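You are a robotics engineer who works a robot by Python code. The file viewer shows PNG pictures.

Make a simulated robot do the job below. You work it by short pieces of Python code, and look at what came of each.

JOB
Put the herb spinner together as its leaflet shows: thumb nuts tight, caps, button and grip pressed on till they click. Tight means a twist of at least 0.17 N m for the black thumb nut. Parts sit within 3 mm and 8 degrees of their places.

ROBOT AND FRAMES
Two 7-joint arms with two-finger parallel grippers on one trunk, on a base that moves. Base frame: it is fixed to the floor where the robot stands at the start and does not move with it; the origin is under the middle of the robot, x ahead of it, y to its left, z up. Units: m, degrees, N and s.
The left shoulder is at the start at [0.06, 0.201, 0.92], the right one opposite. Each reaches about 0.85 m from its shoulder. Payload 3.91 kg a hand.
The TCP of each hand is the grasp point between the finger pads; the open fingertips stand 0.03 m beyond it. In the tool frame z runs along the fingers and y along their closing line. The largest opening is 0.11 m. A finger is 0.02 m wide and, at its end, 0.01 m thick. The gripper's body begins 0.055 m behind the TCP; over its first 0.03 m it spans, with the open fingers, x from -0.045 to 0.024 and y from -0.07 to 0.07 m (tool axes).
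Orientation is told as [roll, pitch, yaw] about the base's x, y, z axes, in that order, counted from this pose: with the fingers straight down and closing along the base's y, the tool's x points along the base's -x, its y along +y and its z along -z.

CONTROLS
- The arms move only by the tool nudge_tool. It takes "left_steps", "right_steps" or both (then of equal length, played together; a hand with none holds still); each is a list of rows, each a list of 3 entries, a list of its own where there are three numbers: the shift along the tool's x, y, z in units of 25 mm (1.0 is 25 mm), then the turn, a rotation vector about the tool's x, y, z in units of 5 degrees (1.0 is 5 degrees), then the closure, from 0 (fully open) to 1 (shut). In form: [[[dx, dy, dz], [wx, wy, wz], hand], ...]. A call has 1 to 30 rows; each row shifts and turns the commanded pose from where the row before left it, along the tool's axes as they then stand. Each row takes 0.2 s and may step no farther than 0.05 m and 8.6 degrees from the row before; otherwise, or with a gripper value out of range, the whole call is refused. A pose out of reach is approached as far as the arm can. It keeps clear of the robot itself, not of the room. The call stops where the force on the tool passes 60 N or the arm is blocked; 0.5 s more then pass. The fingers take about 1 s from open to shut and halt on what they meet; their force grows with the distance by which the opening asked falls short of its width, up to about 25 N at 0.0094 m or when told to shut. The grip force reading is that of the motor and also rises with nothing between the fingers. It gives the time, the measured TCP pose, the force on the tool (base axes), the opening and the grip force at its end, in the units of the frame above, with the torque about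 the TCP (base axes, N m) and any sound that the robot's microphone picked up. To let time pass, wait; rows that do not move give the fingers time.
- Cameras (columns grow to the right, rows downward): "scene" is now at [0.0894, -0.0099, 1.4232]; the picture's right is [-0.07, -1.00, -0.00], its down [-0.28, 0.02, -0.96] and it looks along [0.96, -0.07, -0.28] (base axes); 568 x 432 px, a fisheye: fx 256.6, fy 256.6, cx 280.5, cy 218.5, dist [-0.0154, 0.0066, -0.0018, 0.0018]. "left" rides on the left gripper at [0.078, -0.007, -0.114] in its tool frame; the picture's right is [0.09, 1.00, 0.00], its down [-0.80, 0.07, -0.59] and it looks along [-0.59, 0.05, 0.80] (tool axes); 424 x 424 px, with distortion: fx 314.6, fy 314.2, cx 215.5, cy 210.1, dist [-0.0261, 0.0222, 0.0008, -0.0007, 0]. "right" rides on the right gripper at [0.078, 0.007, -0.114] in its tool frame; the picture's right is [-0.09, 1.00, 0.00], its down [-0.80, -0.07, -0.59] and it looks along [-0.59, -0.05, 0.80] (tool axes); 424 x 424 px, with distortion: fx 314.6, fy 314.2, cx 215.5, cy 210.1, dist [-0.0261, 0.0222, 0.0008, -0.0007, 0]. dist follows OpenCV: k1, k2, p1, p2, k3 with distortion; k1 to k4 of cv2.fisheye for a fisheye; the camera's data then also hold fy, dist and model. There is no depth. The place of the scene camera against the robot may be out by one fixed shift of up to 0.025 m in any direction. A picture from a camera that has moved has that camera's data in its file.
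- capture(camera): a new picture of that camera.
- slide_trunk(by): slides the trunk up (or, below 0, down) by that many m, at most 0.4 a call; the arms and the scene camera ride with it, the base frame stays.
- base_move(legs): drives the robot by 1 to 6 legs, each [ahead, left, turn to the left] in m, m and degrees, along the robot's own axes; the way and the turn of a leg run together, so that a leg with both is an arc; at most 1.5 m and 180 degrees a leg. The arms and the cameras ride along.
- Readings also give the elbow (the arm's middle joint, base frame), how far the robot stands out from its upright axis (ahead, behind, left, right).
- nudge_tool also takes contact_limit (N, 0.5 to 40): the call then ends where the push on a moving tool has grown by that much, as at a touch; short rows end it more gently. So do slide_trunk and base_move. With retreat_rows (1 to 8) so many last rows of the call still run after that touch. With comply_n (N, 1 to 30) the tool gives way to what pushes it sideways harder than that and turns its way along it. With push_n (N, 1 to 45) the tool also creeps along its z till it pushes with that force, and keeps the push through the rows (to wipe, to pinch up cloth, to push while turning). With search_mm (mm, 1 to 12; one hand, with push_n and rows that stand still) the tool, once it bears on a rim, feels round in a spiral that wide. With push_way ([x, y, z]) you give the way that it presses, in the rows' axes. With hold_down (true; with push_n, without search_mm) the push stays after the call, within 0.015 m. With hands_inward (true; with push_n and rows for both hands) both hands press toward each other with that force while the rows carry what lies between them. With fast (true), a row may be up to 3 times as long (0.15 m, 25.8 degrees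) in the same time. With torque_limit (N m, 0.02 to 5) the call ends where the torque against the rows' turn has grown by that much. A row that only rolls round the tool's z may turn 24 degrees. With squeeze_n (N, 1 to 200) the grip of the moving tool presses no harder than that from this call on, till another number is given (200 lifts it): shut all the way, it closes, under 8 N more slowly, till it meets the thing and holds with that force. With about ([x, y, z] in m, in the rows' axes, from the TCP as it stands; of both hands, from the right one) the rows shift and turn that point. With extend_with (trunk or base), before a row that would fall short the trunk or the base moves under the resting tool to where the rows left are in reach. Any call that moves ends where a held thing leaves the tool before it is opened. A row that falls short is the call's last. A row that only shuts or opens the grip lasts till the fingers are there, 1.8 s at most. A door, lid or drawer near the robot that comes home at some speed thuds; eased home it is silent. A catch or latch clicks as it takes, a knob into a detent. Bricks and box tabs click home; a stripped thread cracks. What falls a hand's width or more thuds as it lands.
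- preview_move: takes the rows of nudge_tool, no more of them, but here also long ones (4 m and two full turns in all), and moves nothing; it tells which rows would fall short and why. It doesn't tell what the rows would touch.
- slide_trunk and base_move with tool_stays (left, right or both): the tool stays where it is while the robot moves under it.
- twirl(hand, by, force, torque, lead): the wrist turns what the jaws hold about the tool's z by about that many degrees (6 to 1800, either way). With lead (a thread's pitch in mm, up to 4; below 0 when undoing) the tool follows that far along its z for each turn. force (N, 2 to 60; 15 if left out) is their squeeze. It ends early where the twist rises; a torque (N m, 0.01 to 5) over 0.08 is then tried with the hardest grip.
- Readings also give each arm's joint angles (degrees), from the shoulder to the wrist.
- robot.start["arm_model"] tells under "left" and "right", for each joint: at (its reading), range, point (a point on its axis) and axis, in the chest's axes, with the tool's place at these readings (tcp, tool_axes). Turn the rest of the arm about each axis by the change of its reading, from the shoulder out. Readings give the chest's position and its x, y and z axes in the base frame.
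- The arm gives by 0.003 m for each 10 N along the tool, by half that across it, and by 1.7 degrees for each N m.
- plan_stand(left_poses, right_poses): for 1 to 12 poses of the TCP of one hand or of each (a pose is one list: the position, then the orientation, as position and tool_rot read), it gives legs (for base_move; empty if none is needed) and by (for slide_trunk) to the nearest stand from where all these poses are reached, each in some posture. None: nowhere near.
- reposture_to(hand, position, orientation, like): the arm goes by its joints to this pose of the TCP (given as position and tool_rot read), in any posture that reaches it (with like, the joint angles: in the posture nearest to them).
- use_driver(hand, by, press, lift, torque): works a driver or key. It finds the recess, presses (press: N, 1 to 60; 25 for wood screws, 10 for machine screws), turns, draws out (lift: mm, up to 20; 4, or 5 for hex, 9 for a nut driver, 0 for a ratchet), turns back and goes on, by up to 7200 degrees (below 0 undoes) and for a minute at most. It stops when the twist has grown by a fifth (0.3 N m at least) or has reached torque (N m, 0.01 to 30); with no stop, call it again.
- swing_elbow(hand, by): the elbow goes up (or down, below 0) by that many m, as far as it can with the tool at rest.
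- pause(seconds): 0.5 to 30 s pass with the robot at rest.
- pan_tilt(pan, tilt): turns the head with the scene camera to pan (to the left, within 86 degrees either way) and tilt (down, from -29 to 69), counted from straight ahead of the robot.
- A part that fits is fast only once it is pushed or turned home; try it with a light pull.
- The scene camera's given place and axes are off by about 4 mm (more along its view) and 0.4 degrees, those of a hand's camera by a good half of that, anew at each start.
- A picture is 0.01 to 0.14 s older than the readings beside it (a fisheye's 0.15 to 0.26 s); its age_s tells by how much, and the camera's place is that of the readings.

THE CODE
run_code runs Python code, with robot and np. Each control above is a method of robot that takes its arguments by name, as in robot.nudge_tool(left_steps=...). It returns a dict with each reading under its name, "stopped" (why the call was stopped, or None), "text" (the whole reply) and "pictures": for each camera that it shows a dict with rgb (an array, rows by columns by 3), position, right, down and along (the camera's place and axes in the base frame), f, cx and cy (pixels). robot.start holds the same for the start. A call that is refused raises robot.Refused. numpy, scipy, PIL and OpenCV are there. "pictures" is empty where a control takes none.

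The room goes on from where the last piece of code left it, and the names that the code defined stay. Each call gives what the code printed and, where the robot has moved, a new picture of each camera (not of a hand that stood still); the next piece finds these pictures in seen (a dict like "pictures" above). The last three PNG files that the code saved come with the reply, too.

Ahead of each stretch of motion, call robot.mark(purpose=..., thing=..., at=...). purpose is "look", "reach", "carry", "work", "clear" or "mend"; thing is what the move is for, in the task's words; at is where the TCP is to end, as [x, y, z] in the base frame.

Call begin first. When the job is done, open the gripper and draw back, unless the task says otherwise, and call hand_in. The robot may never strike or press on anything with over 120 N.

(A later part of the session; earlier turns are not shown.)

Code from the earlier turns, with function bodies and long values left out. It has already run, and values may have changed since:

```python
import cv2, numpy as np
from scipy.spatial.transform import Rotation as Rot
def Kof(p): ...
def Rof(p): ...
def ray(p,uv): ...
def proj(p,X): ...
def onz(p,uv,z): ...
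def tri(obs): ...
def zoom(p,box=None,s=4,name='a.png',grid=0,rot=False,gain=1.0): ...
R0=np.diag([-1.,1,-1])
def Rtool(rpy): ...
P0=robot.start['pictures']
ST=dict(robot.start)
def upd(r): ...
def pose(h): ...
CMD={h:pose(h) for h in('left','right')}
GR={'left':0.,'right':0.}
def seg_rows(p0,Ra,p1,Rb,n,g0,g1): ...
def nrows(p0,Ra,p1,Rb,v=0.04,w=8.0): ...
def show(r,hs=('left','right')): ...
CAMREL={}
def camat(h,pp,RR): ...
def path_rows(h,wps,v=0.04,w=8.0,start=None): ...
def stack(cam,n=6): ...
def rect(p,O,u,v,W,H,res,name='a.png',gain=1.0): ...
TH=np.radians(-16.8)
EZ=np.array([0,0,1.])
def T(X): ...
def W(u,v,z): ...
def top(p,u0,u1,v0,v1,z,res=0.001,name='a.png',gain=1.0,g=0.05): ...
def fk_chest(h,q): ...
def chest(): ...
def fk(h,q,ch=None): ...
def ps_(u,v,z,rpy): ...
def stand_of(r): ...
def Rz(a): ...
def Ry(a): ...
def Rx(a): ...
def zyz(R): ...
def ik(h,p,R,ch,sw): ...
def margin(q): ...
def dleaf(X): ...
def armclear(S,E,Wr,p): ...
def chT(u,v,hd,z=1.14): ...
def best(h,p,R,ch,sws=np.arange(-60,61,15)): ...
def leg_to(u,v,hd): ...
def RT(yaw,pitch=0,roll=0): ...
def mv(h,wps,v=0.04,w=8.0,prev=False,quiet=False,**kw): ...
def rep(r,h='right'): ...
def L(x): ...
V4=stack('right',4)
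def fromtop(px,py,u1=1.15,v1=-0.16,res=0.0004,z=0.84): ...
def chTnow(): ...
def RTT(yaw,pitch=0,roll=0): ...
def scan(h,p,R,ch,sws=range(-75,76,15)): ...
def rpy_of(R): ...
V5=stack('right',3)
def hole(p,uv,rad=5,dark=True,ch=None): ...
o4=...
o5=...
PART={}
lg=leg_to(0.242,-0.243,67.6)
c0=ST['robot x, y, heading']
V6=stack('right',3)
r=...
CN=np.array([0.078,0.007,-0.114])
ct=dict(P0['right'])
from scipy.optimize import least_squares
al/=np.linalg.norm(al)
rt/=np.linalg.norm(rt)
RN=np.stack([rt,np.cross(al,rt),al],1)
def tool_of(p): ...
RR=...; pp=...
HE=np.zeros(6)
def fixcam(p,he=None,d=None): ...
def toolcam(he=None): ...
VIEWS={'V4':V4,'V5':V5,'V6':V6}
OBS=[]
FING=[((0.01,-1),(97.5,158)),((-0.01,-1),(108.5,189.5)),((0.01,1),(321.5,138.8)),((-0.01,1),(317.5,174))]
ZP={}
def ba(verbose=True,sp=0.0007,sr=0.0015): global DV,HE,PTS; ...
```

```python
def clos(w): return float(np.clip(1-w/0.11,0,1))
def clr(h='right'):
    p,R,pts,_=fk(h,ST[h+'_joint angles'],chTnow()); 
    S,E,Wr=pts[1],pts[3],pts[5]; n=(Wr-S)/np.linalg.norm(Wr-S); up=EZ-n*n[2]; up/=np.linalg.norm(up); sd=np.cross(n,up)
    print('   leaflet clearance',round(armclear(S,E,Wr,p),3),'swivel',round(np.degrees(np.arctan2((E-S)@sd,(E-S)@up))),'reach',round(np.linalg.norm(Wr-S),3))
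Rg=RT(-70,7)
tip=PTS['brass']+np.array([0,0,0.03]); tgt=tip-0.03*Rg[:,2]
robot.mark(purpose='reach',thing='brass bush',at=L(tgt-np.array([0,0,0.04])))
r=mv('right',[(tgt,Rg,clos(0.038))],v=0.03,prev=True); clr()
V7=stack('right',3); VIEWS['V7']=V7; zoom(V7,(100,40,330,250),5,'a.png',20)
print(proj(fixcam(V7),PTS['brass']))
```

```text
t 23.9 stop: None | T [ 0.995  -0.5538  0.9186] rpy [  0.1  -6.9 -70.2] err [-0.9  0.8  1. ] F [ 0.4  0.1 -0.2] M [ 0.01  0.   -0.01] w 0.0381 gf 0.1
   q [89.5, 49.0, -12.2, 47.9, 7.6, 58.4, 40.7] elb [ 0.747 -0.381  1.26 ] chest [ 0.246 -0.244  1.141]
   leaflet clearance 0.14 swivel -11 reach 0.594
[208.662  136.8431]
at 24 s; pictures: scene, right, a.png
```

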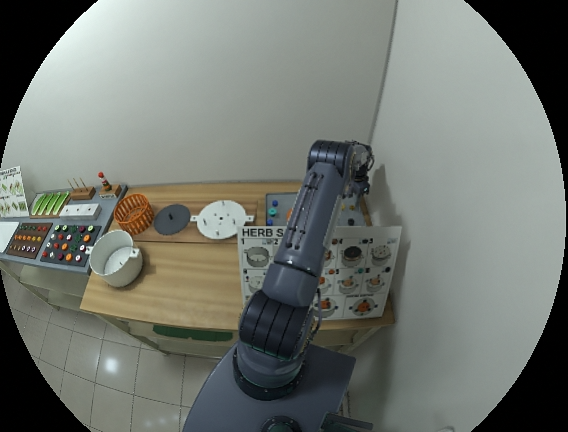

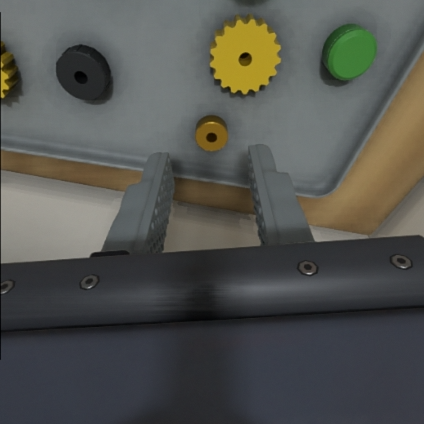

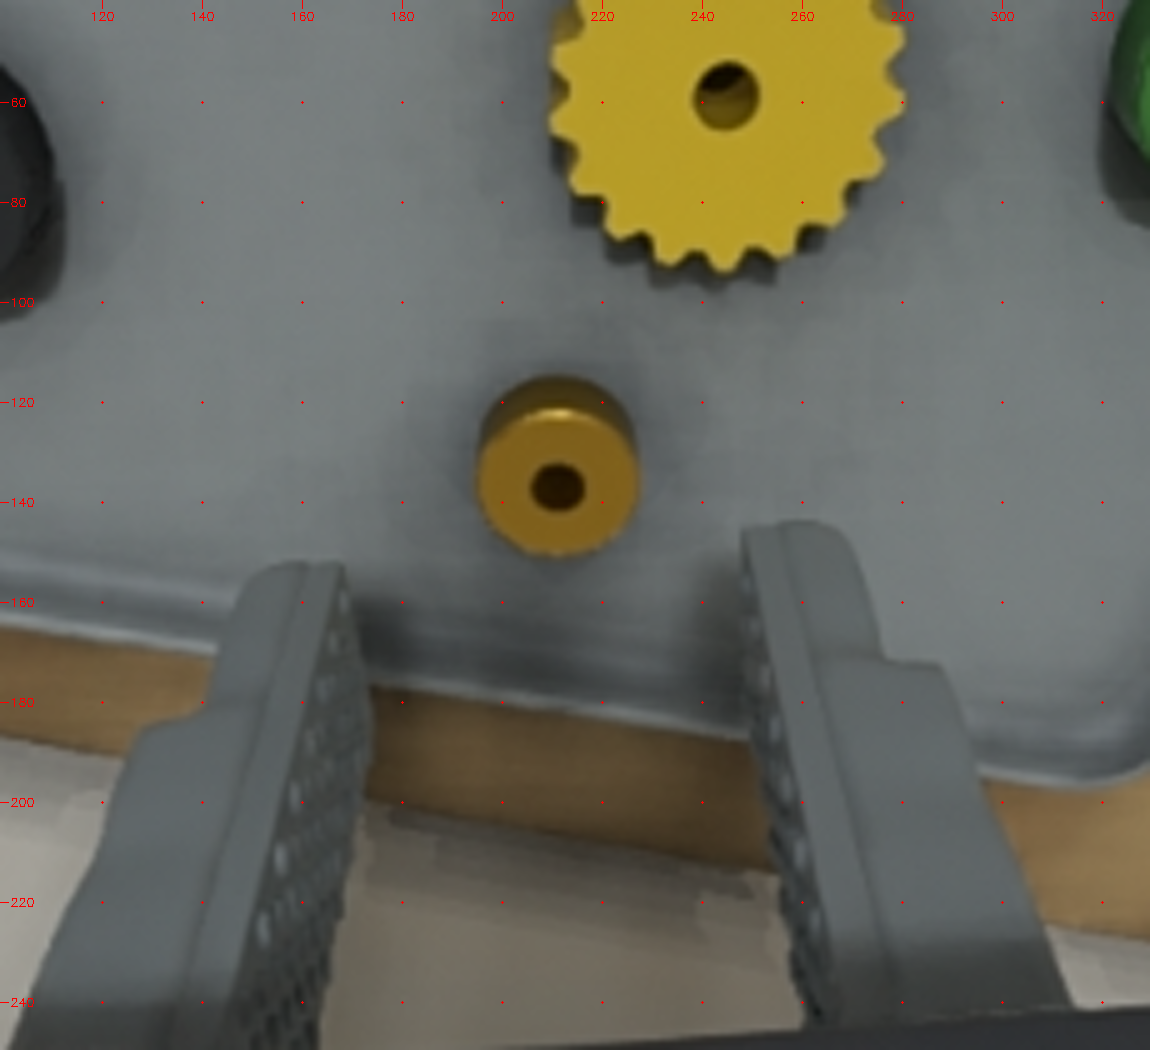

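```python
OBS+= [('V7','brass',np.array([211.0,136.9])),('V7','y1',np.array([244.8,58.6])),('V7','k2',hole(V7,(81,77),9))]
ba()
c=fixcam(V7,d=DV['V7']); z=PTS['brass'][2]
a=onz(c,[(194.6,136),(227.6,136)],z); print('dia',np.linalg.norm(a[0]-a[1])); a=onz(c,[(205.6,137),(216.5,137)],z); print('hole',np.linalg.norm(a[0]-a[1]))
# bottom edge on the near side
def circ(c,X,r,n=48):
    t=np.linspace(0,2*np.pi,n,endpoint=False); return proj(c,X+r*np.c_[np.cos(t),np.sin(t),0*t])
for h in (0.008,0.01,0.012): print(h,circ(c,PTS['brass']-[0,0,h],0.0097)[:,1].min(),circ(c,PTS['brass'],0.0097)[:,1].min())
print(proj(toolcam(),[(0.01,-0.0202,0.03),(-0.01,-0.0202,0.03),(0.01,0.0202,0.03),(-0.01,0.0202,0.03)]))
```

```text
HE mm [-0.0682  2.0275 -0.6309] deg [-0.0423  0.2972  0.1721] finger [1.4251 0.1428] cost 5.002763691228564 78
V4 [-0.33 -0.02 -0.08] [ 0.    0.02 -0.02]
V5 [ 0.59 -0.04 -0.15] [ 0.   -0.04  0.03]
V6 [ 0.03 -0.42  0.12] [-0.03 -0.   -0.01]
V7 [-0.26  0.5   0.11] [0.01 0.01 0.  ]
brass [ 0.9988 -0.5596  0.8538]
k1 [ 0.9342 -0.4799  0.8564]
k2 [ 0.9241 -0.5408  0.8554]
t1 [ 0.992  -0.4604  0.867 ]
y1 [ 1.0037 -0.5108  0.8567]
y2 [ 0.8702 -0.5499  0.8564]
dia 0.019850732077984507
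hole 0.006572389162496204
0.008 115.8953836316386 122.29870077182443
0.01 114.35653131377313 122.29870077182443
0.012 112.84132987122167 122.29870077182443
[[167.659  151.5789]
 [174.203  185.2186]
 [248.0914 144.8787]
 [249.1014 179.3597]]
at 24 s; pictures: none, as the robot has not moved
```

```python
Rg=RT(-70,0); X=PTS['brass']
robot.mark(purpose='reach',thing='brass bush',at=L([X[0],X[1],0.876]))
r=mv('right',[((X[0],X[1],0.888),Rg,None,3)],prev=True); clr()
rows,end,g=path_rows('right',[((X[0],X[1],0.871),Rg,None,8)])
r=upd(robot.nudge_tool(right_steps=rows,contact_limit=3)); CMD['right']=end if r['stopped'] is None else pose('right'); rep(r); clr()
V8=stack('right',2); zoom(V8,(100,40,330,250),5,'a.png',20); print(T(tool_of(V8)[0]))
```

```text
t 25.1 stop: None | T [ 0.9998 -0.5573  0.8878] rpy [  0.1   0.  -70.2] err [ 1.   2.2 -0.2] F [-0.   0.8  0.3] M [ 0.03  0.02 -0.02] w 0.0381 gf 0.0
   q [93.5, 57.4, -9.0, 35.2, 10.9, 67.7, 38.4] elb [ 0.75  -0.405  1.211] chest [ 0.246 -0.244  1.141]
   leaflet clearance 0.105 swivel -10 reach 0.62
t 27.3 stop: stopped in row 8 (right hand): the force on the tool changed by as much as was asked; the commanded pose now lies on the row's line, as far along as the tool got | T [ 0.9995 -0.5598  0.8741] rpy [  0.1   0.  -70.2] err [0. 0. 0.] F [-0.6  1.1 -0.1] M [ 0.    0.   -0.01] w 0.0381 gf 0.1
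   q [93.7, 59.2, -9.0, 34.3, 11.0, 66.8, 38.4] elb [ 0.755 -0.407  1.204] chest [ 0.246 -0.244  1.141]
   stopped in row 8 (right hand) : the force on the tool changed by as much as was asked; the commanded pose now lies on the row's line, as far along as the tool got
   leaflet clearance 0.097 swivel -10 reach 0.621
[ 0.9998 -0.5589  0.8756]
at 27 s; pictures: scene, right, a.png
```

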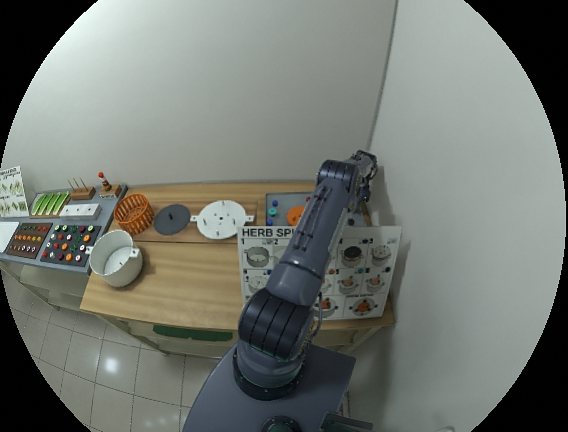

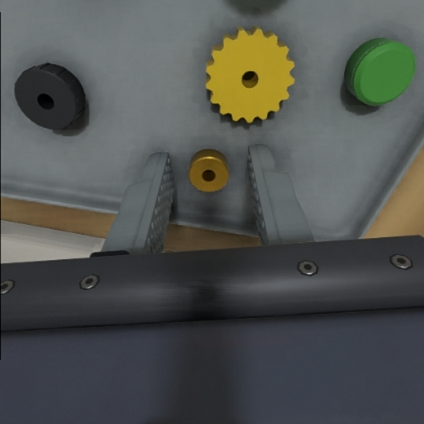

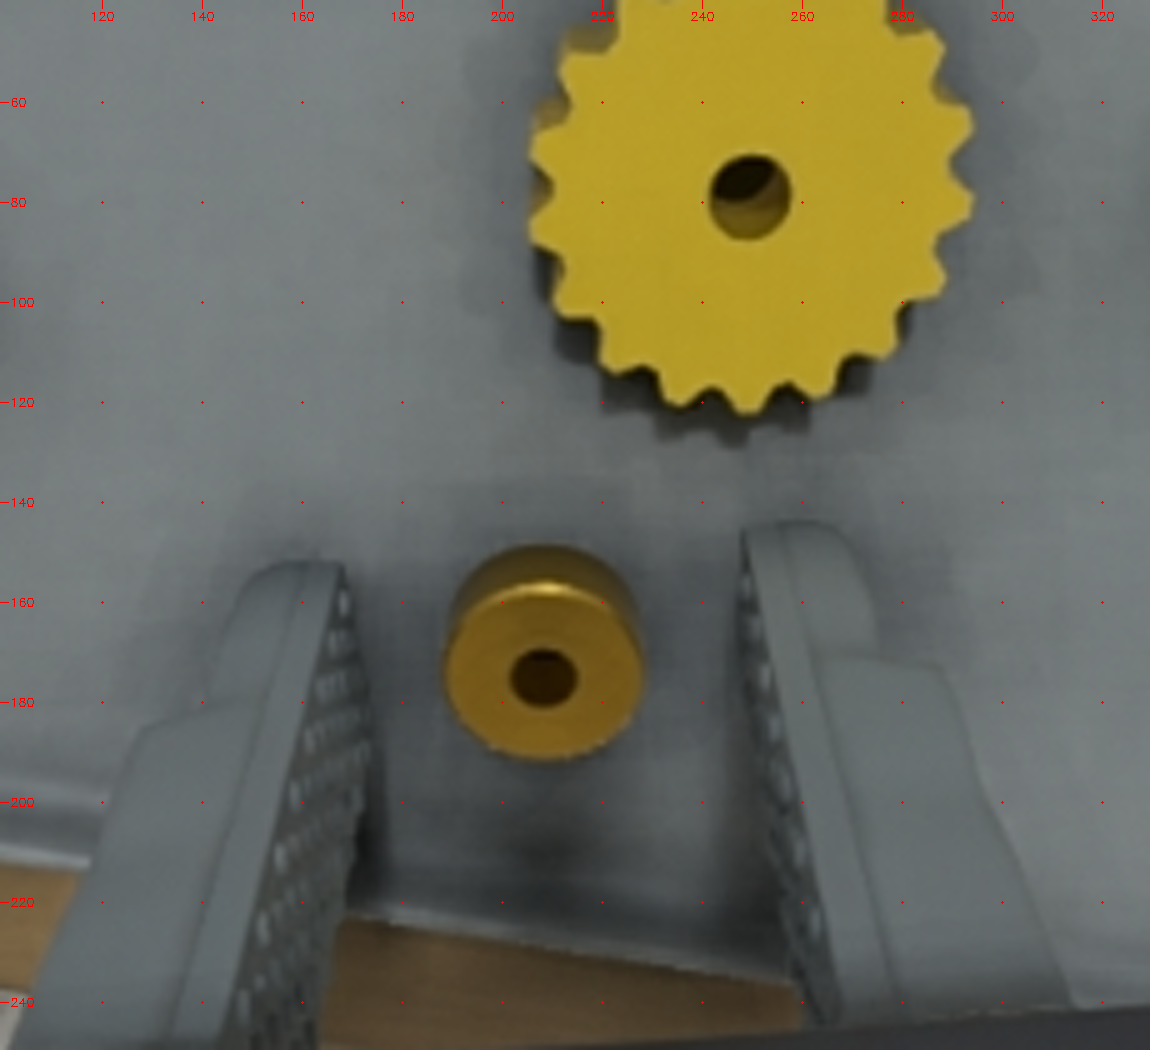

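```python
OBS+= [('V8','brass',np.array([208.2,175.0])),('V8','y1',np.array([249.5,78.8])),('V8','k2',hole(V8,(46,101),10))]; VIEWS['V8']=V8
ZP['brass']=(0.8543,0.001); ba()
p,R=CMD['right']; CMD['right']=(p,Rg)
robot.mark(purpose='reach',thing='brass bush',at=L(p+[0,0,0.001]))
r=mv('right',[(p+[0,0,0.001],Rg,None,1),(p+[0,0,0.001],Rg,1.0,1)])
robot.mark(purpose='carry',thing='brass bush',at=L(W(0.72,0.315,0.88)))
r=mv('right',[(p+[0,0,0.04],Rg,None,2),(W(0.95,-0.45,1.03),RT(-45))],prev=True); clr()
V9=stack('right',2); zoom(V9,(150,120,270,230),8,'a.png',10)
```

```text
HE mm [-0.2244  1.8775 -0.3056] deg [-0.0522  0.3354  0.1618] finger [1.2882 0.1096] cost 7.2842129471870285 91
V4 [-0.19 -0.18 -0.01] [-0.01  0.01 -0.02]
V5 [ 0.59 -0.03 -0.13] [ 0.   -0.04  0.03]
V6 [ 0.13 -0.22  0.11] [-0.02 -0.01 -0.01]
V7 [-0.13  0.85  0.77] [ 0.01  0.01 -0.01]
V8 [-0.37 -0.3  -0.83] [-0.01 -0.    0.02]
brass [ 0.9989 -0.5593  0.8544]
k1 [ 0.9343 -0.4798  0.8572]
k2 [ 0.9243 -0.5403  0.8567]
t1 [ 0.992  -0.4603  0.8679]
y1 [ 1.0037 -0.5105  0.8574]
y2 [ 0.8705 -0.5496  0.8571]
t 28.1 stop: None | T [ 0.9993 -0.56    0.8754] rpy [  0.    0.  -70.2] err [-0.2 -0.2  0.3] F [-0.4 -0.3 -0.4] M [ 0.01 -0.01  0.03] w 0.0188 gf 24.8
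   q [93.7, 59.1, -9.0, 34.3, 11.0, 67.0, 38.4] elb [ 0.756 -0.406  1.206] chest [ 0.246 -0.244  1.141]
t 30.0 stop: None | T [ 0.9482 -0.449   1.0289] rpy [ -0.2  -0.1 -45. ] err [-1.8  1.  -1.1] F [0.6 1.4 0.5] M [ 0.02 -0.01  0.03] w 0.0188 gf 24.8
   q [83.3, 26.8, -7.4, 69.1, 3.3, 64.1, 22.4] elb [ 0.688 -0.343  1.369] chest [ 0.247 -0.243  1.139]
   leaflet clearance 0.213 swivel -3 reach 0.536
at 30 s; pictures: scene, right, a.png
```

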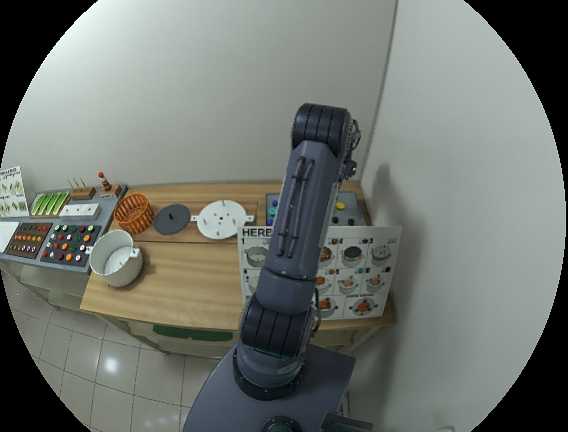

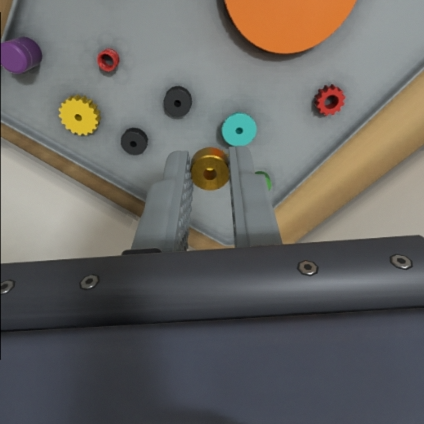

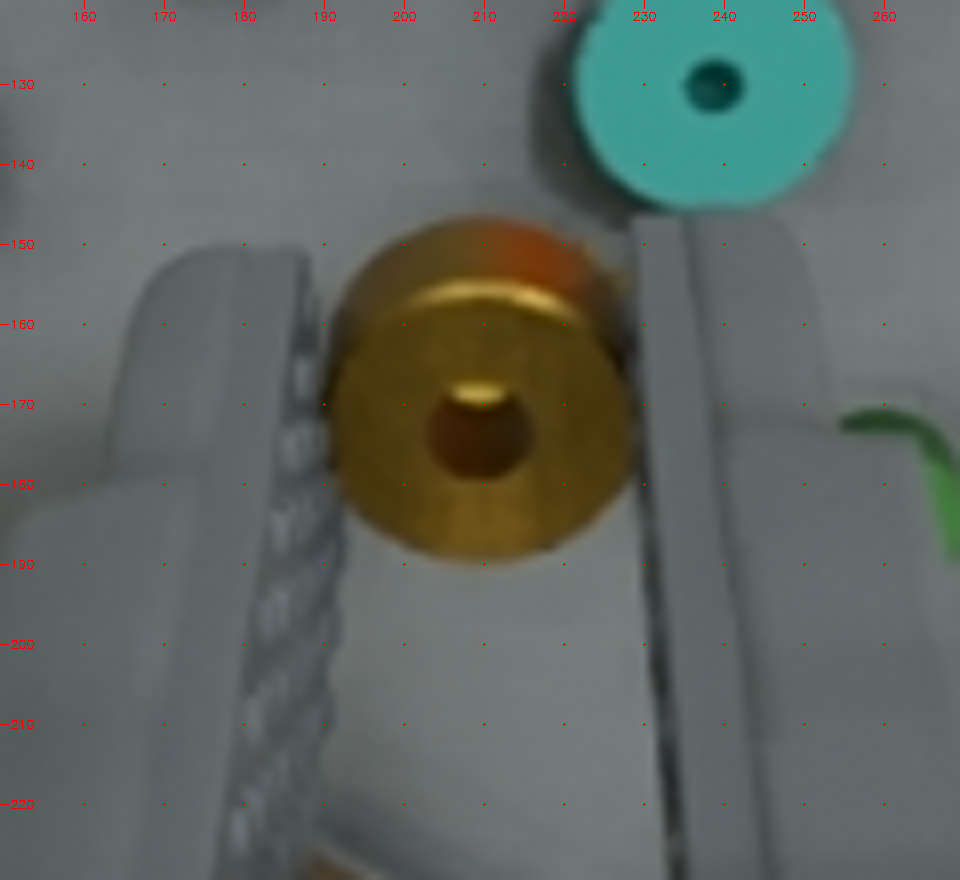

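```python
VIEWS['V9']=V9
for n,uv in {'y2':(79,117),'k2':(134.5,142),'k1':(177.5,102.5),'t1':(238.7,130.2)}.items(): OBS.append(('V9',n,hole(V9,uv,6)))
lg=leg_to(0.243,-0.122,67.7); print(lg)
r=upd(robot.base_move(legs=[lg])); CMD['right']=pose('right'); rep(r); print(r['robot x, y, heading'])
r=mv('right',[(W(0.88,-0.05,1.06),RT(10))],prev=True); clr()
V10=stack('right',3); VIEWS['V10']=V10
r=mv('right',[(W(0.73,0.27,1.07),RT(55))],prev=True); clr()
V11=stack('right',3); VIEWS['V11']=V11
zoom(V10,(0,0,424,260),3.5,'a.png',20); zoom(V11,(0,0,424,260),3.5,'b.png',20)
```

```text
[0.11384753771754003, 0.04411350763211638, 0.0]
t 31.6 stop: None | T [ 0.9508 -0.3263  1.0291] rpy [  0.   -0.1 -45.1] err [0. 0. 0.] F [-0.4  0.4 -0.2] M [-0.01  0.01 -0.03] w 0.0188 gf 24.8
   q [83.3, 26.9, -7.4, 68.9, 3.3, 64.2, 22.5] elb [ 0.691 -0.218  1.37 ] chest [ 0.248 -0.12   1.139]
[0.201, -0.1861, 50.8]
t 33.6 stop: None | T [ 0.8793 -0.0501  1.0602] rpy [-0.1  0.1 10. ] err [-0.7 -0.1  0.2] F [-0.4  0.7 -0.2] M [-0.01 -0.01  0.02] w 0.0188 gf 24.9
   q [53.9, 14.0, 4.8, 92.4, -16.4, 59.2, 14.8] elb [ 0.635 -0.167  1.424] chest [ 0.248 -0.12   1.139]
   leaflet clearance 0.2 swivel 15 reach 0.45
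t 36.0 stop: None | T [0.728 0.271 1.069] rpy [ 0.  -0.1 55.1] err [-2.  1. -1.] F [-0.6  0.  -0.4] M [ 0.01 -0.01  0.  ] w 0.0188 gf 25.5
   q [17.5, 36.5, 20.1, 76.6, -33.8, 71.4, 23.2] elb [ 0.669 -0.02   1.373] chest [ 0.247 -0.118  1.139]
   leaflet clearance 0.234 swivel 33 reach 0.51
at 36 s; pictures: scene, right, left, a.png, b.png
```

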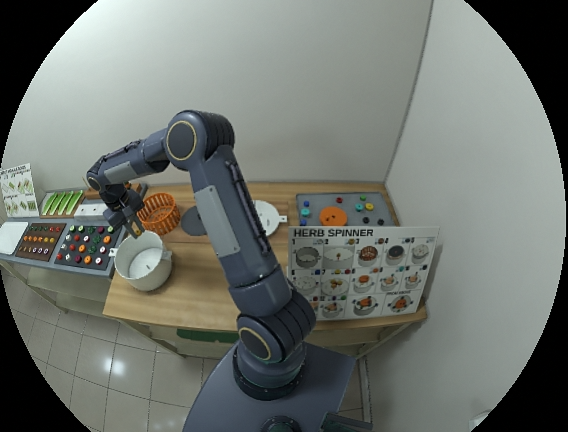

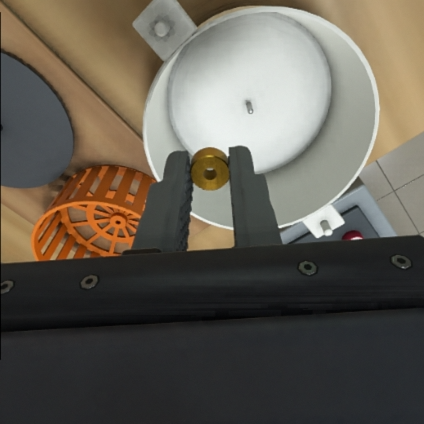

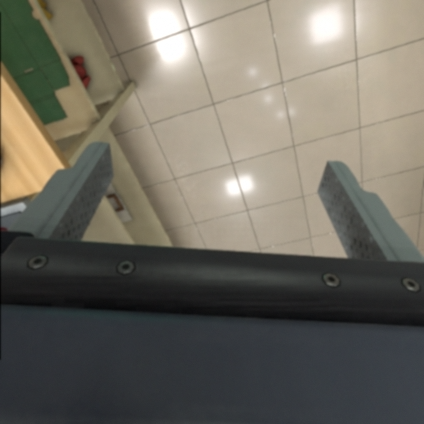

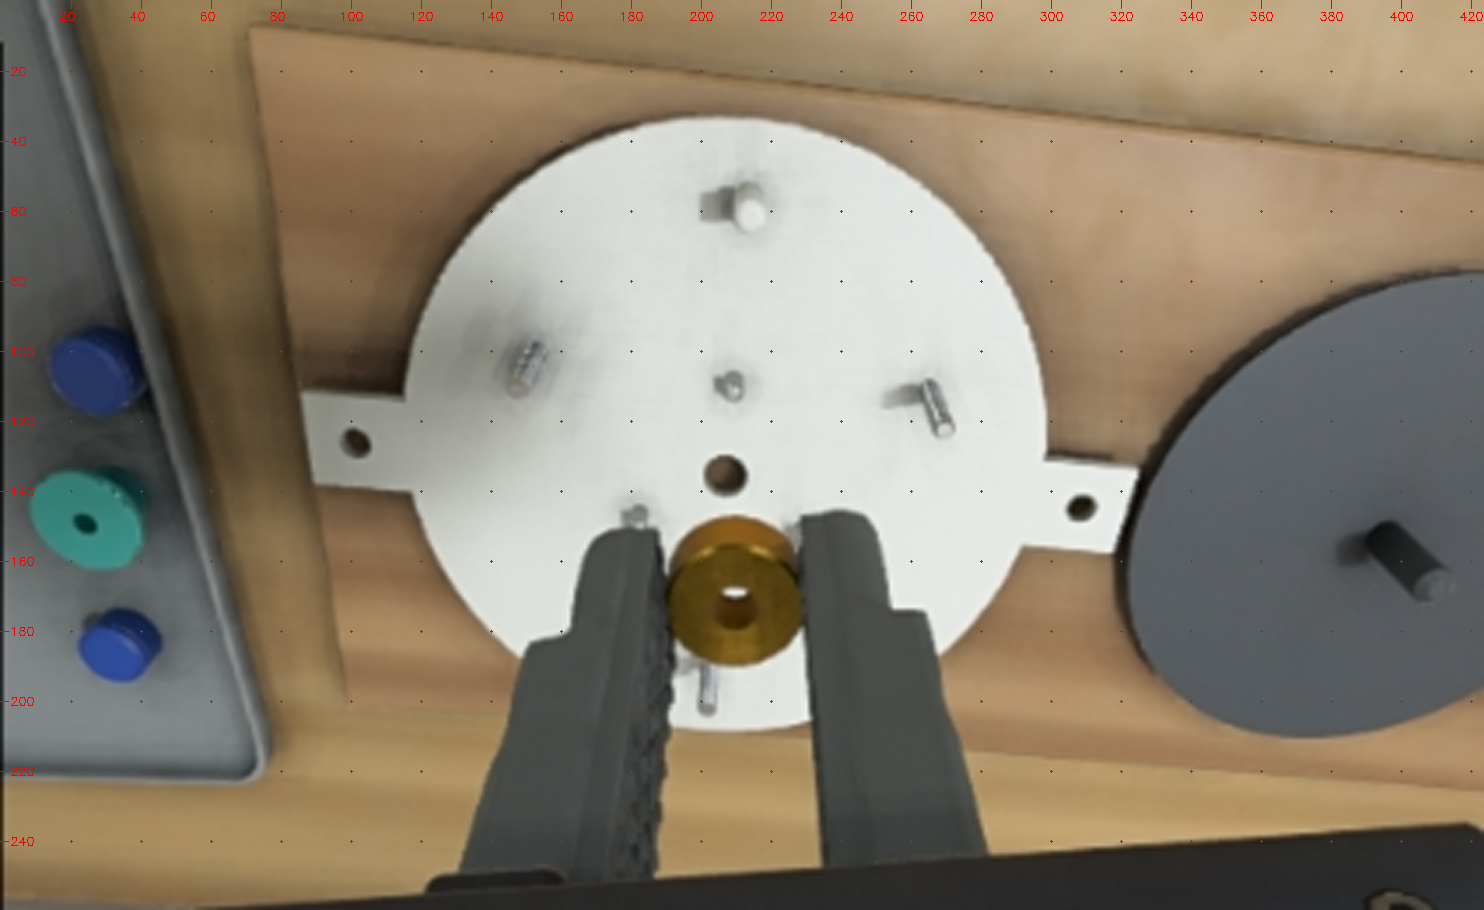

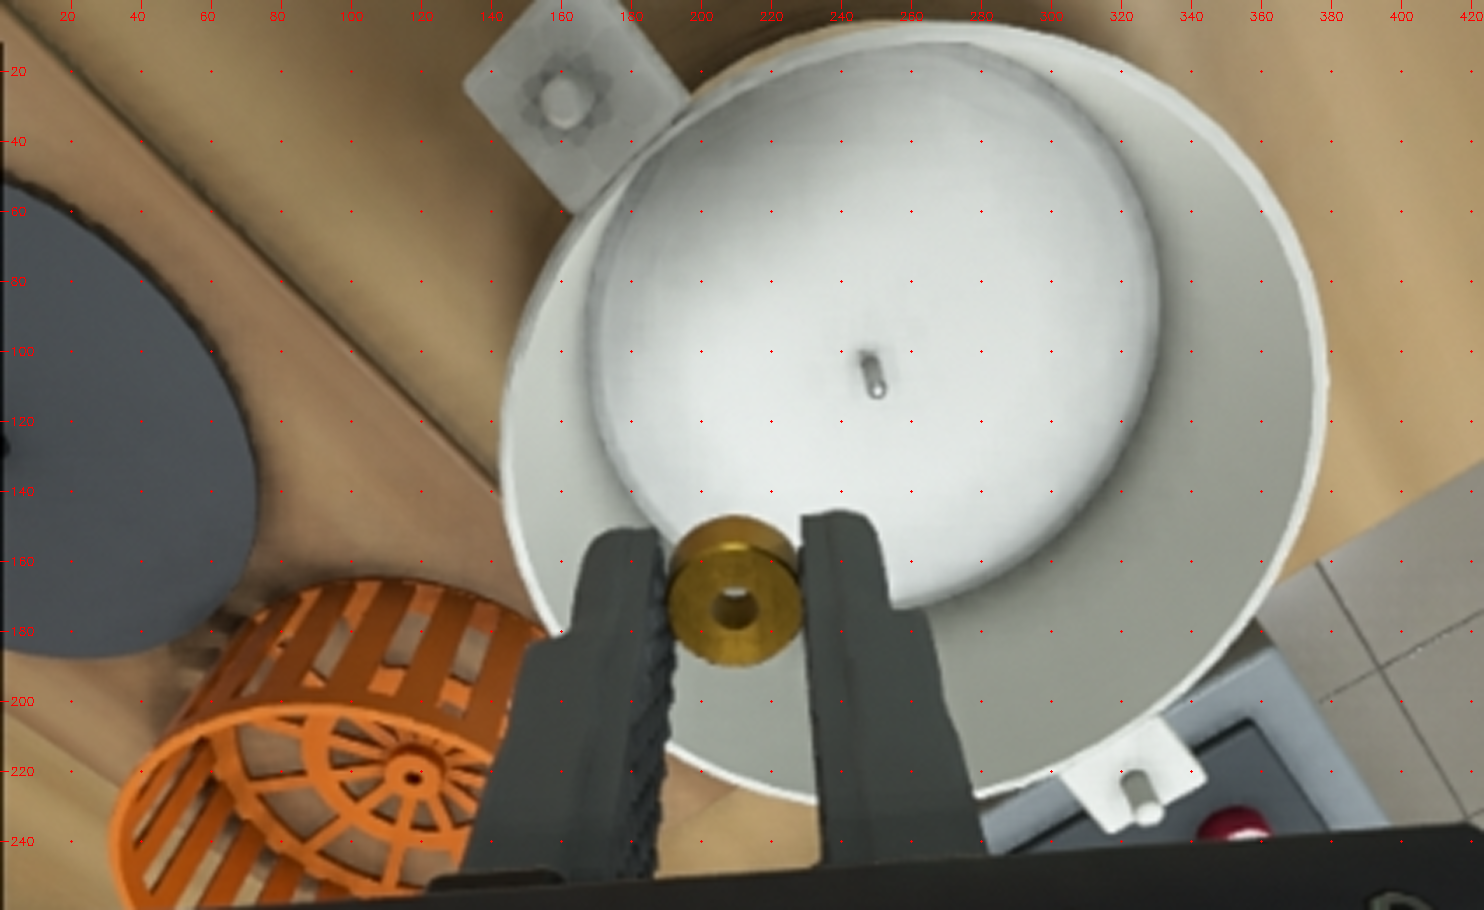

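```python
def fitcirc(c,pts,z):
    X=onz(c,pts,z)[:,:2]; A=np.c_[2*X,np.ones(len(X))]; s=np.linalg.lstsq(A,(X**2).sum(1),rcond=None)[0]; r=np.sqrt(s[2]+s[0]**2+s[1]**2)
    return T(np.array([s[0],s[1],z])),round(r,4),round(float(np.std(np.linalg.norm(X-s[:2],axis=1)))*1000,2)
c=fixcam(V11)
rim=[(260,5.3),(320,20),(360,55),(379,108),(365,166),(340,195),(232,229),(192,214),(150,170),(142.6,135),(150,90)]
flo=[(262,11.5),(310,33),(331,85),(318,132),(280,166),(190,150),(168.5,100),(180,55)]
for z in (0.94,0.95,0.96): print('rim',fitcirc(c,rim,z))
for z in (0.835,0.845): print('floor',fitcirc(c,flo,z),T(onz(c,(247.3,101.5),z)))
for z in (0.86,0.87): print('tip',T(onz(c,(250.2,110.8),z)))
tgt=W(0.718,0.315,1.0)
r=mv('right',[(tgt,RT(60),None,3)],prev=True); clr()
V12=stack('right',3); VIEWS['V12']=V12; zoom(V12,(0,0,424,260),3.5,'a.png',20)
```

```text
rim (array([0.7204, 0.3216, 0.94  ]), np.float64(0.0967), 0.98)
rim (array([0.7186, 0.3171, 0.95  ]), np.float64(0.0928), 0.94)
rim (array([0.7169, 0.3126, 0.96  ]), np.float64(0.0888), 0.9)
floor (array([0.7198, 0.3238, 0.835 ]), np.float64(0.089), 0.42) [0.7199 0.3199 0.835 ]
floor (array([0.7186, 0.3206, 0.845 ]), np.float64(0.0865), 0.41) [0.7187 0.3168 0.845 ]
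tip [0.7204 0.3219 0.86  ]
tip [0.7191 0.3185 0.87  ]
t 37.0 stop: None | T [0.7169 0.3145 1.001 ] rpy [-0.1 -0.3 60. ] err [-1.1 -0.5  1. ] F [ 0.   0.2 -0.4] M [-0.    0.01 -0.03] w 0.0188 gf 25.3
   q [15.7, 47.8, 20.1, 71.7, -38.6, 66.6, 22.5] elb [0.68  0.025 1.328] chest [ 0.248 -0.118  1.139]
   leaflet clearance 0.227 swivel 35 reach 0.527
at 37 s; pictures: scene, right, a.png
```

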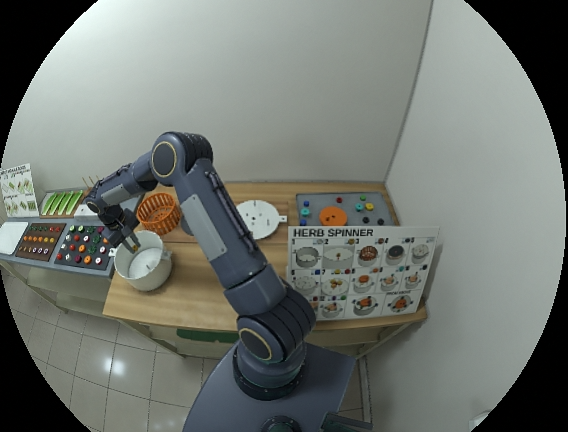

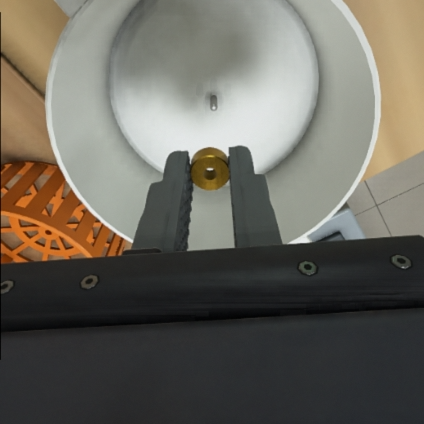

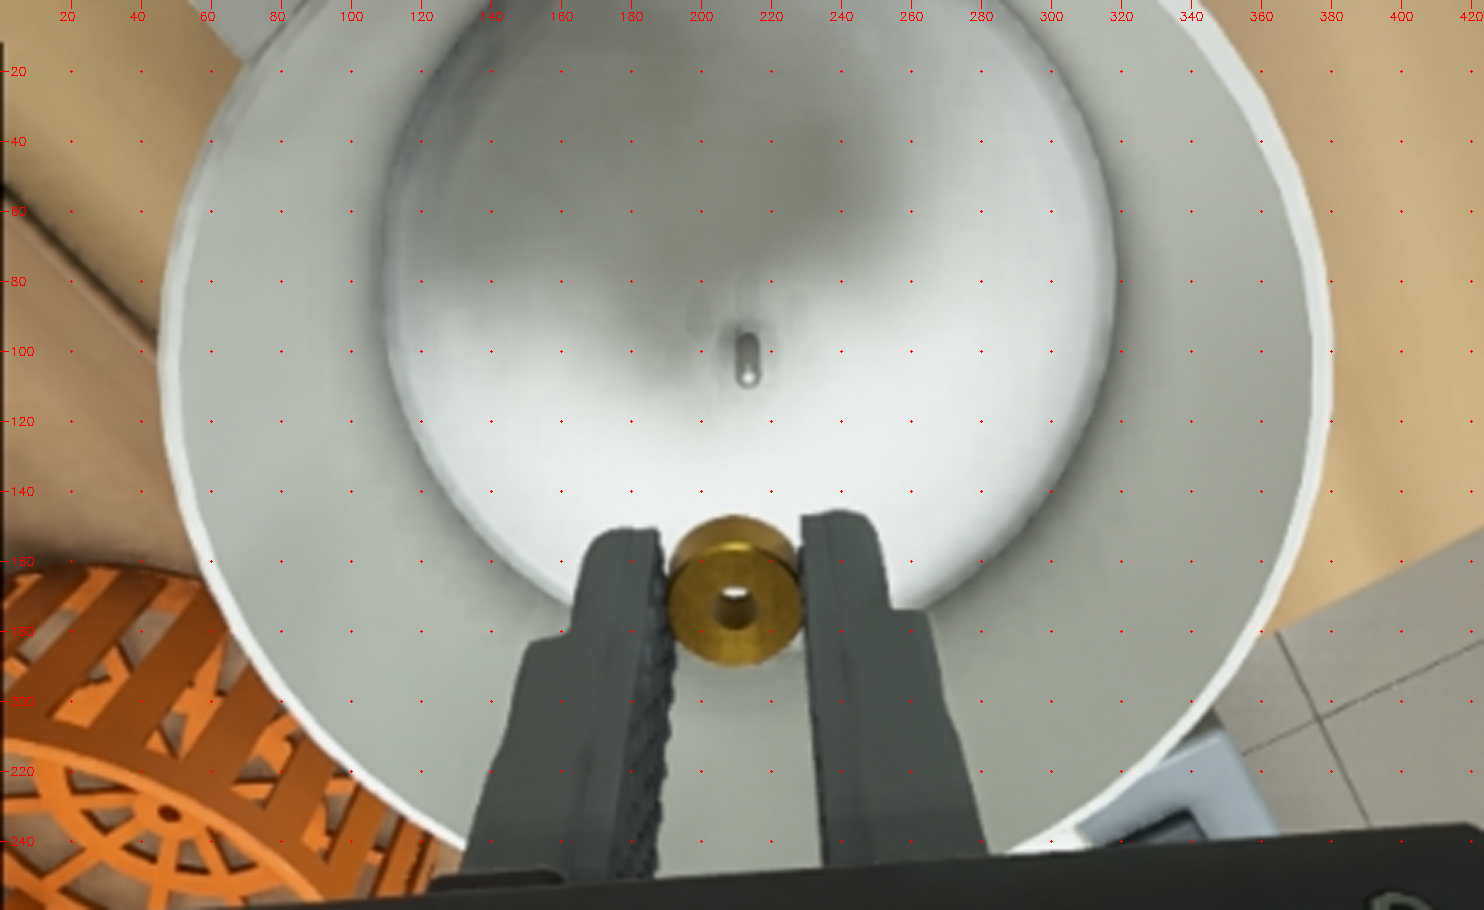

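```python
c2=fixcam(V12)
rim2=[(380.7,105),(372,55),(350,15),(370,165),(340,207),(310,232),(45,105),(52,58),(70,18),(55,160),(80,200),(120,236)]
flo2=[(318.5,80),(305,20),(305,135),(275,167),(109.5,80),(122,22),(120,132),(150,166)]
for z in (0.94,0.95,0.96): print('rim',fitcirc(c,rim,z),fitcirc(c2,rim2,z))
for z in (0.835,0.845,0.855): print('floor',fitcirc(c,flo,z),fitcirc(c2,flo2,z),T(onz(c2,(213.2,98),z)))
for z in (0.86,0.87): print('tip',T(onz(c2,(213.4,107),z)),T(onz(c,(250.2,110.8),z)))
print(tri([(c,(118,222)),(c2,(48,232))]))
tc=toolcam()
for zt in (0.02,0.021,0.022): print(onz(tc,(209.4,173.3),zt), np.linalg.norm(onz(tc,(190,173.3),zt)-onz(tc,(229.5,171),zt)))
```

```text
rim (array([0.7204, 0.3216, 0.94  ]), np.float64(0.0967), 0.98) (array([0.7209, 0.3227, 0.94  ]), np.float64(0.0976), 0.72)
rim (array([0.7186, 0.3171, 0.95  ]), np.float64(0.0928), 0.94) (array([0.718 , 0.3187, 0.95  ]), np.float64(0.092), 0.68)
rim (array([0.7169, 0.3126, 0.96  ]), np.float64(0.0888), 0.9) (array([0.7152, 0.3148, 0.96  ]), np.float64(0.0864), 0.64)
floor (array([0.7198, 0.3238, 0.835 ]), np.float64(0.089), 0.42) (array([0.7216, 0.3244, 0.835 ]), np.float64(0.0919), 0.96) [0.7213 0.323  0.835 ]
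floor (array([0.7186, 0.3206, 0.845 ]), np.float64(0.0865), 0.41) (array([0.7198, 0.3218, 0.845 ]), np.float64(0.0886), 0.92) [0.7195 0.3205 0.845 ]
floor (array([0.7174, 0.3174, 0.855 ]), np.float64(0.0839), 0.4) (array([0.718 , 0.3193, 0.855 ]), np.float64(0.0854), 0.89) [0.7177 0.318  0.855 ]
tip [0.7209 0.3228 0.86  ] [0.7204 0.3219 0.86  ]
tip [0.719 0.32  0.87 ] [0.7191 0.3185 0.87  ]
(array([0.9981, 0.0437, 0.8595]), [array([0.1, 0.3]), array([-0.2, -0.4])])
[0.0013 0.0001 0.02  ] 0.019315188651980262
[0.0007 0.     0.021 ] 0.01945900391926035
[ 0.0002 -0.      0.022 ] 0.019602819186540436
at 37 s; pictures: none, as the robot has not moved
```

```python
Rg=RT(60); off=np.array([0.001,0,0])
tgt=W(0.719,0.3195,0.924)-Rg@off
r=mv('right',[(tgt,Rg)],v=0.03); clr()
V13=stack('right',3); VIEWS['V13']=V13; zoom(V13,(160,90,260,200),9,'a.png',10); print(T(tool_of(V13)[0]))
```

```text
t 38.1 stop: None | T [0.7219 0.3188 0.9229] rpy [-0.1  0.  60.1] err [ 2.4 -1.6 -1.1] F [ 0.3 -0.6  0.2] M [0.02 0.02 0.02] w 0.0188 gf 24.5
   q [16.7, 55.8, 16.9, 71.0, -40.7, 58.9, 23.3] elb [0.689 0.052 1.291] chest [ 0.248 -0.118  1.139]
   leaflet clearance 0.221 swivel 34 reach 0.529
[0.7225 0.3208 0.9232]
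at 38 s; pictures: scene, right, a.png
```

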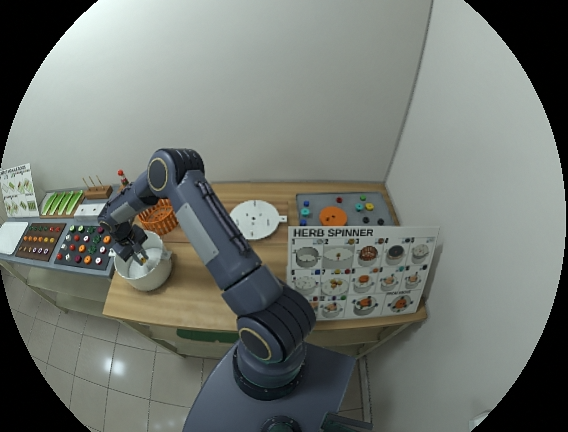

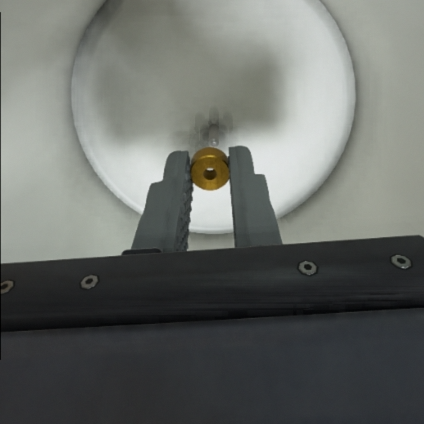

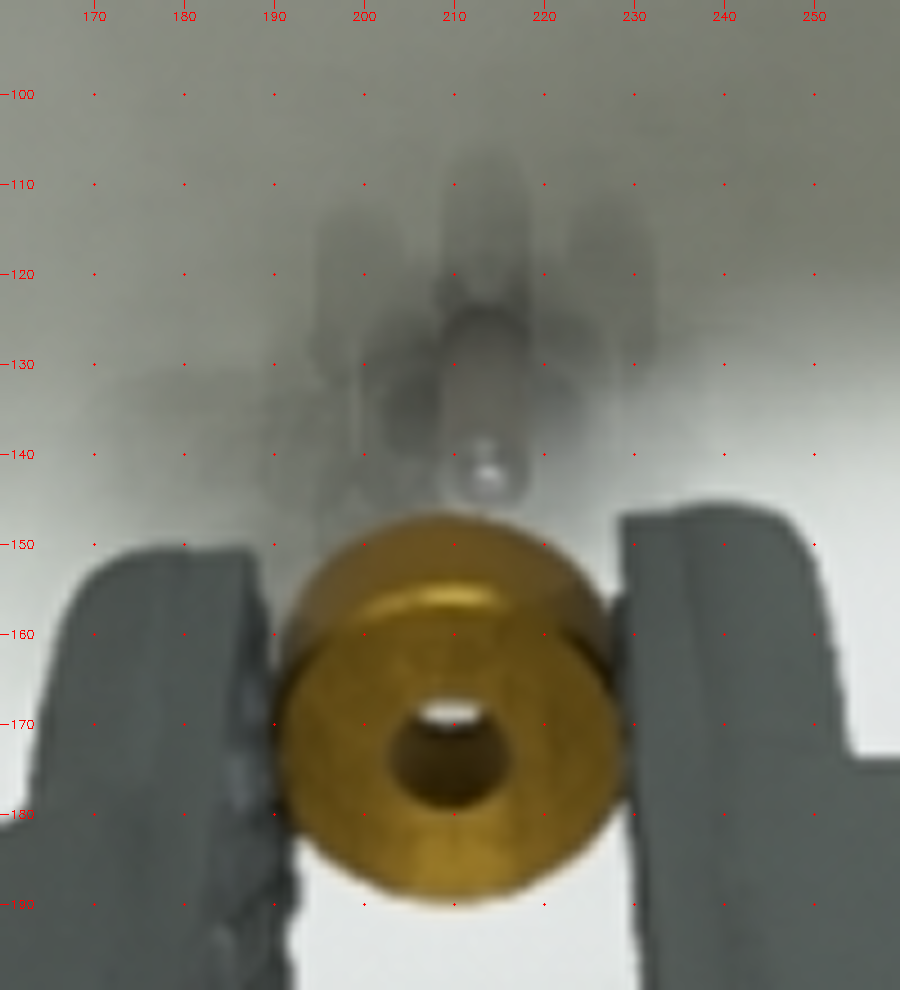

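```python
OBS+=[('V11','pinb',np.array([247.5,102.0])),('V12','pinb',np.array([213.2,98.0])),('V13','pinb',np.array([213.5,127.9])),('V11','pint',np.array([250.2,110.8])),('V12','pint',np.array([213.4,107.0])),('V13','pint',np.array([213.5,141.3])),('V11','bask',hole(V11,(118,222),4)),('V12','bask',hole(V12,(48,232),4))]
ba()
def toolv(name):
    pp,RR=tool_of(VIEWS[name]); d=DV.get(name,np.zeros(6)); return pp+d[:3],Rot.from_rotvec(d[3:]).as_matrix()@RR
pp,RR=toolv('V13')
for n in('pinb','pint'): print(n,RR.T@(PTS[n]-pp))
```

```text
HE mm [ 0.0658  1.8743 -0.545 ] deg [-0.1172  0.3435  0.1839] finger [1.3783 0.0198] cost 17.26632711614671 139
V11 [0.59 0.62 0.21] [ 0.05 -0.03 -0.02]
V12 [ 0.02 -0.29 -0.01] [-0.01 -0.    0.01]
V13 [-0.61 -0.29 -0.2 ] [-0.01  0.01  0.  ]
V4 [-0.44 -0.   -0.18] [ 0.01  0.03 -0.02]
V5 [ 0.47  0.24 -0.29] [ 0.02 -0.03  0.03]
V6 [ 0.05 -0.02  0.05] [-0.   -0.01 -0.01]
V7 [-0.18  0.91  0.68] [ 0.01  0.01 -0.01]
V8 [-0.4  -0.28 -0.97] [-0.01 -0.    0.02]
V9 [ 0.52 -0.82  0.59] [-0.04 -0.02 -0.  ]
bask [0.9443 0.3308 0.8591]
brass [ 0.9988 -0.5593  0.8544]
k1 [ 0.9341 -0.4796  0.8571]
k2 [ 0.9242 -0.5402  0.8566]
pinb [0.7198 0.3203 0.8445]
pint [0.7209 0.3224 0.8606]
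t1 [ 0.9917 -0.4602  0.8674]
y1 [ 1.0037 -0.5104  0.8572]
y2 [ 0.8704 -0.5496  0.8568]
pinb [0.0011 0.0021 0.0785]
pint [-0.0013  0.0021  0.0624]
at 38 s; pictures: none, as the robot has not moved
```

```python
def rel(h,steps,quiet=False,**kw):
    """steps: list of (dxyz in tool axes [m], n rows, closure or None, optional rotvec deg)"""
    rows=[];p,R=CMD[h];p=p.copy();g=GR[h]
    for s in steps:
        d=np.array(s[0],float);n=s[1]; g=g if (len(s)<3 or s[2] is None) else s[2]; rv=np.array(s[3],float) if len(s)>3 else np.zeros(3)
        R1=R@Rot.from_rotvec(np.radians(rv)).as_matrix(); p1=p+R@d
        rows+=seg_rows(p,R,p1,R1,n,g,g); p,R=p1,R1
    r=upd(robot.nudge_tool(**{h+'_steps':rows},**kw)); GR[h]=g
    CMD[h]=(p,R) if (r['stopped'] is None and 'push_n' not in kw) else (pose(h)[0],R if np.allclose([s[3] if len(s)>3 else (0,0,0) for s in steps],0) else pose(h)[1])
    if not quiet: rep(r,h)
    return r
r=rel('right',[((0,0.0021,0.021),2)])
r=rel('right',[((0,0,0.030),10)],contact_limit=4)
V14=stack('right',2); zoom(V14,(160,110,260,220),9,'a.png',10); print(T(tool_of(V14)[0]))
```

```text
t 38.8 stop: None | T [0.7179 0.3211 0.904 ] rpy [-0.2  0.  60.1] err [ 0.2 -0.3  1. ] F [-1.1  0.8 -0.1] M [ 0.    0.02 -0.03] w 0.0188 gf 24.7
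   q [16.6, 57.9, 16.1, 70.9, -41.3, 56.8, 23.9] elb [0.686 0.06  1.281] chest [ 0.248 -0.118  1.139]
t 39.9 stop: stopped in row 3 (right hand): the force on the tool changed by as much as was asked; the commanded pose now lies on the row's line, as far along as the tool got | T [0.7174 0.3207 0.8996] rpy [-0.2  0.  60.1] err [0. 0. 0.] F [-0.1 -0.4  0.3] M [ 0.03 -0.04  0.05] w 0.0188 gf 25.2
   q [16.5, 58.3, 15.8, 70.6, -41.3, 56.6, 23.9] elb [0.686 0.066 1.279] chest [ 0.248 -0.118  1.139]
   stopped in row 3 (right hand) : the force on the tool changed by as much as was asked; the commanded pose now lies on the row's line, as far along as the tool got
[0.7184 0.3221 0.9006]
at 40 s; pictures: scene, right, a.png
```

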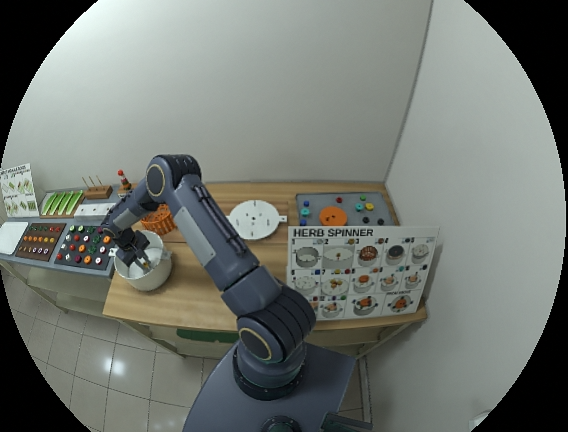

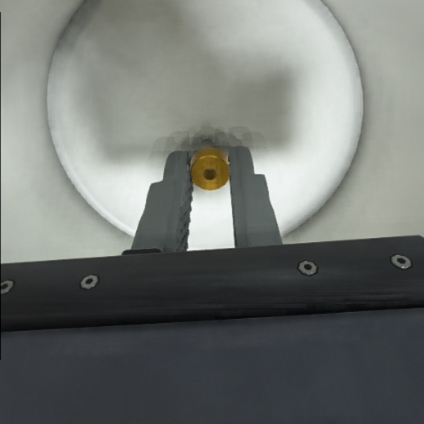

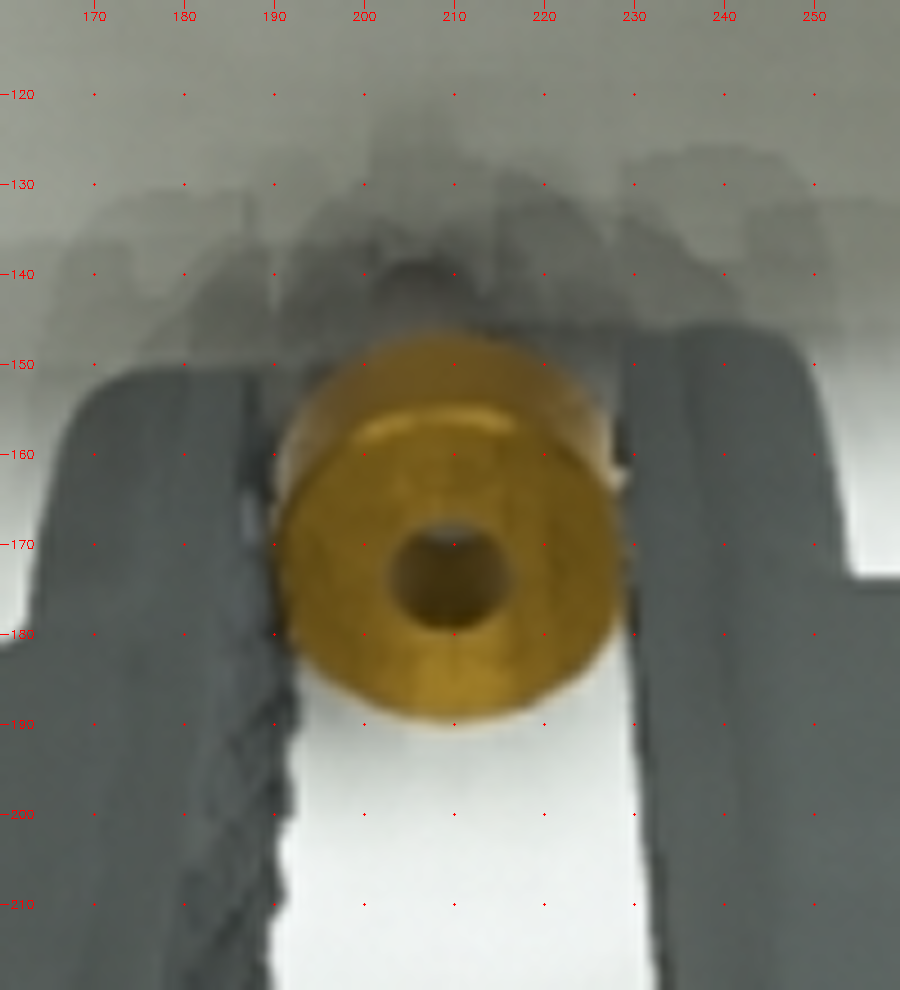

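```python
VIEWS['V14']=V14; OBS.append(('V14','pinb',np.array([205.7,143.2]))); ZP['pint']=(0.868,0.001); ba(False)
print(HE*1000,T(PTS['pinb']),T(PTS['pint']))
tc=toolcam()
for zt in (0.054,0.056,0.058): print(onz(tc,(205.7,143.2),zt))
print(onz(tc,(209.4,173.6),0.0205))
for n in ('V11','V12','V13','V14'): print(n,DV[n][:3]*1000)
```

```text
[ 0.0971  1.8181 -0.8842 -1.4671  6.3535  2.9762] [0.7187 0.3185 0.8501] [0.7194 0.3199 0.8678]
[ 0.0018 -0.0023  0.054 ]
[ 0.0009 -0.0025  0.056 ]
[ 0.     -0.0026  0.058 ]
[0.0007 0.     0.0205]
V11 [0.3226 0.6799 0.1461]
V12 [-0.1144 -0.6177 -0.0762]
V13 [-0.3745 -0.3245 -0.1134]
V14 [0.1626 0.2748 0.1316]
at 40 s; pictures: none, as the robot has not moved
```

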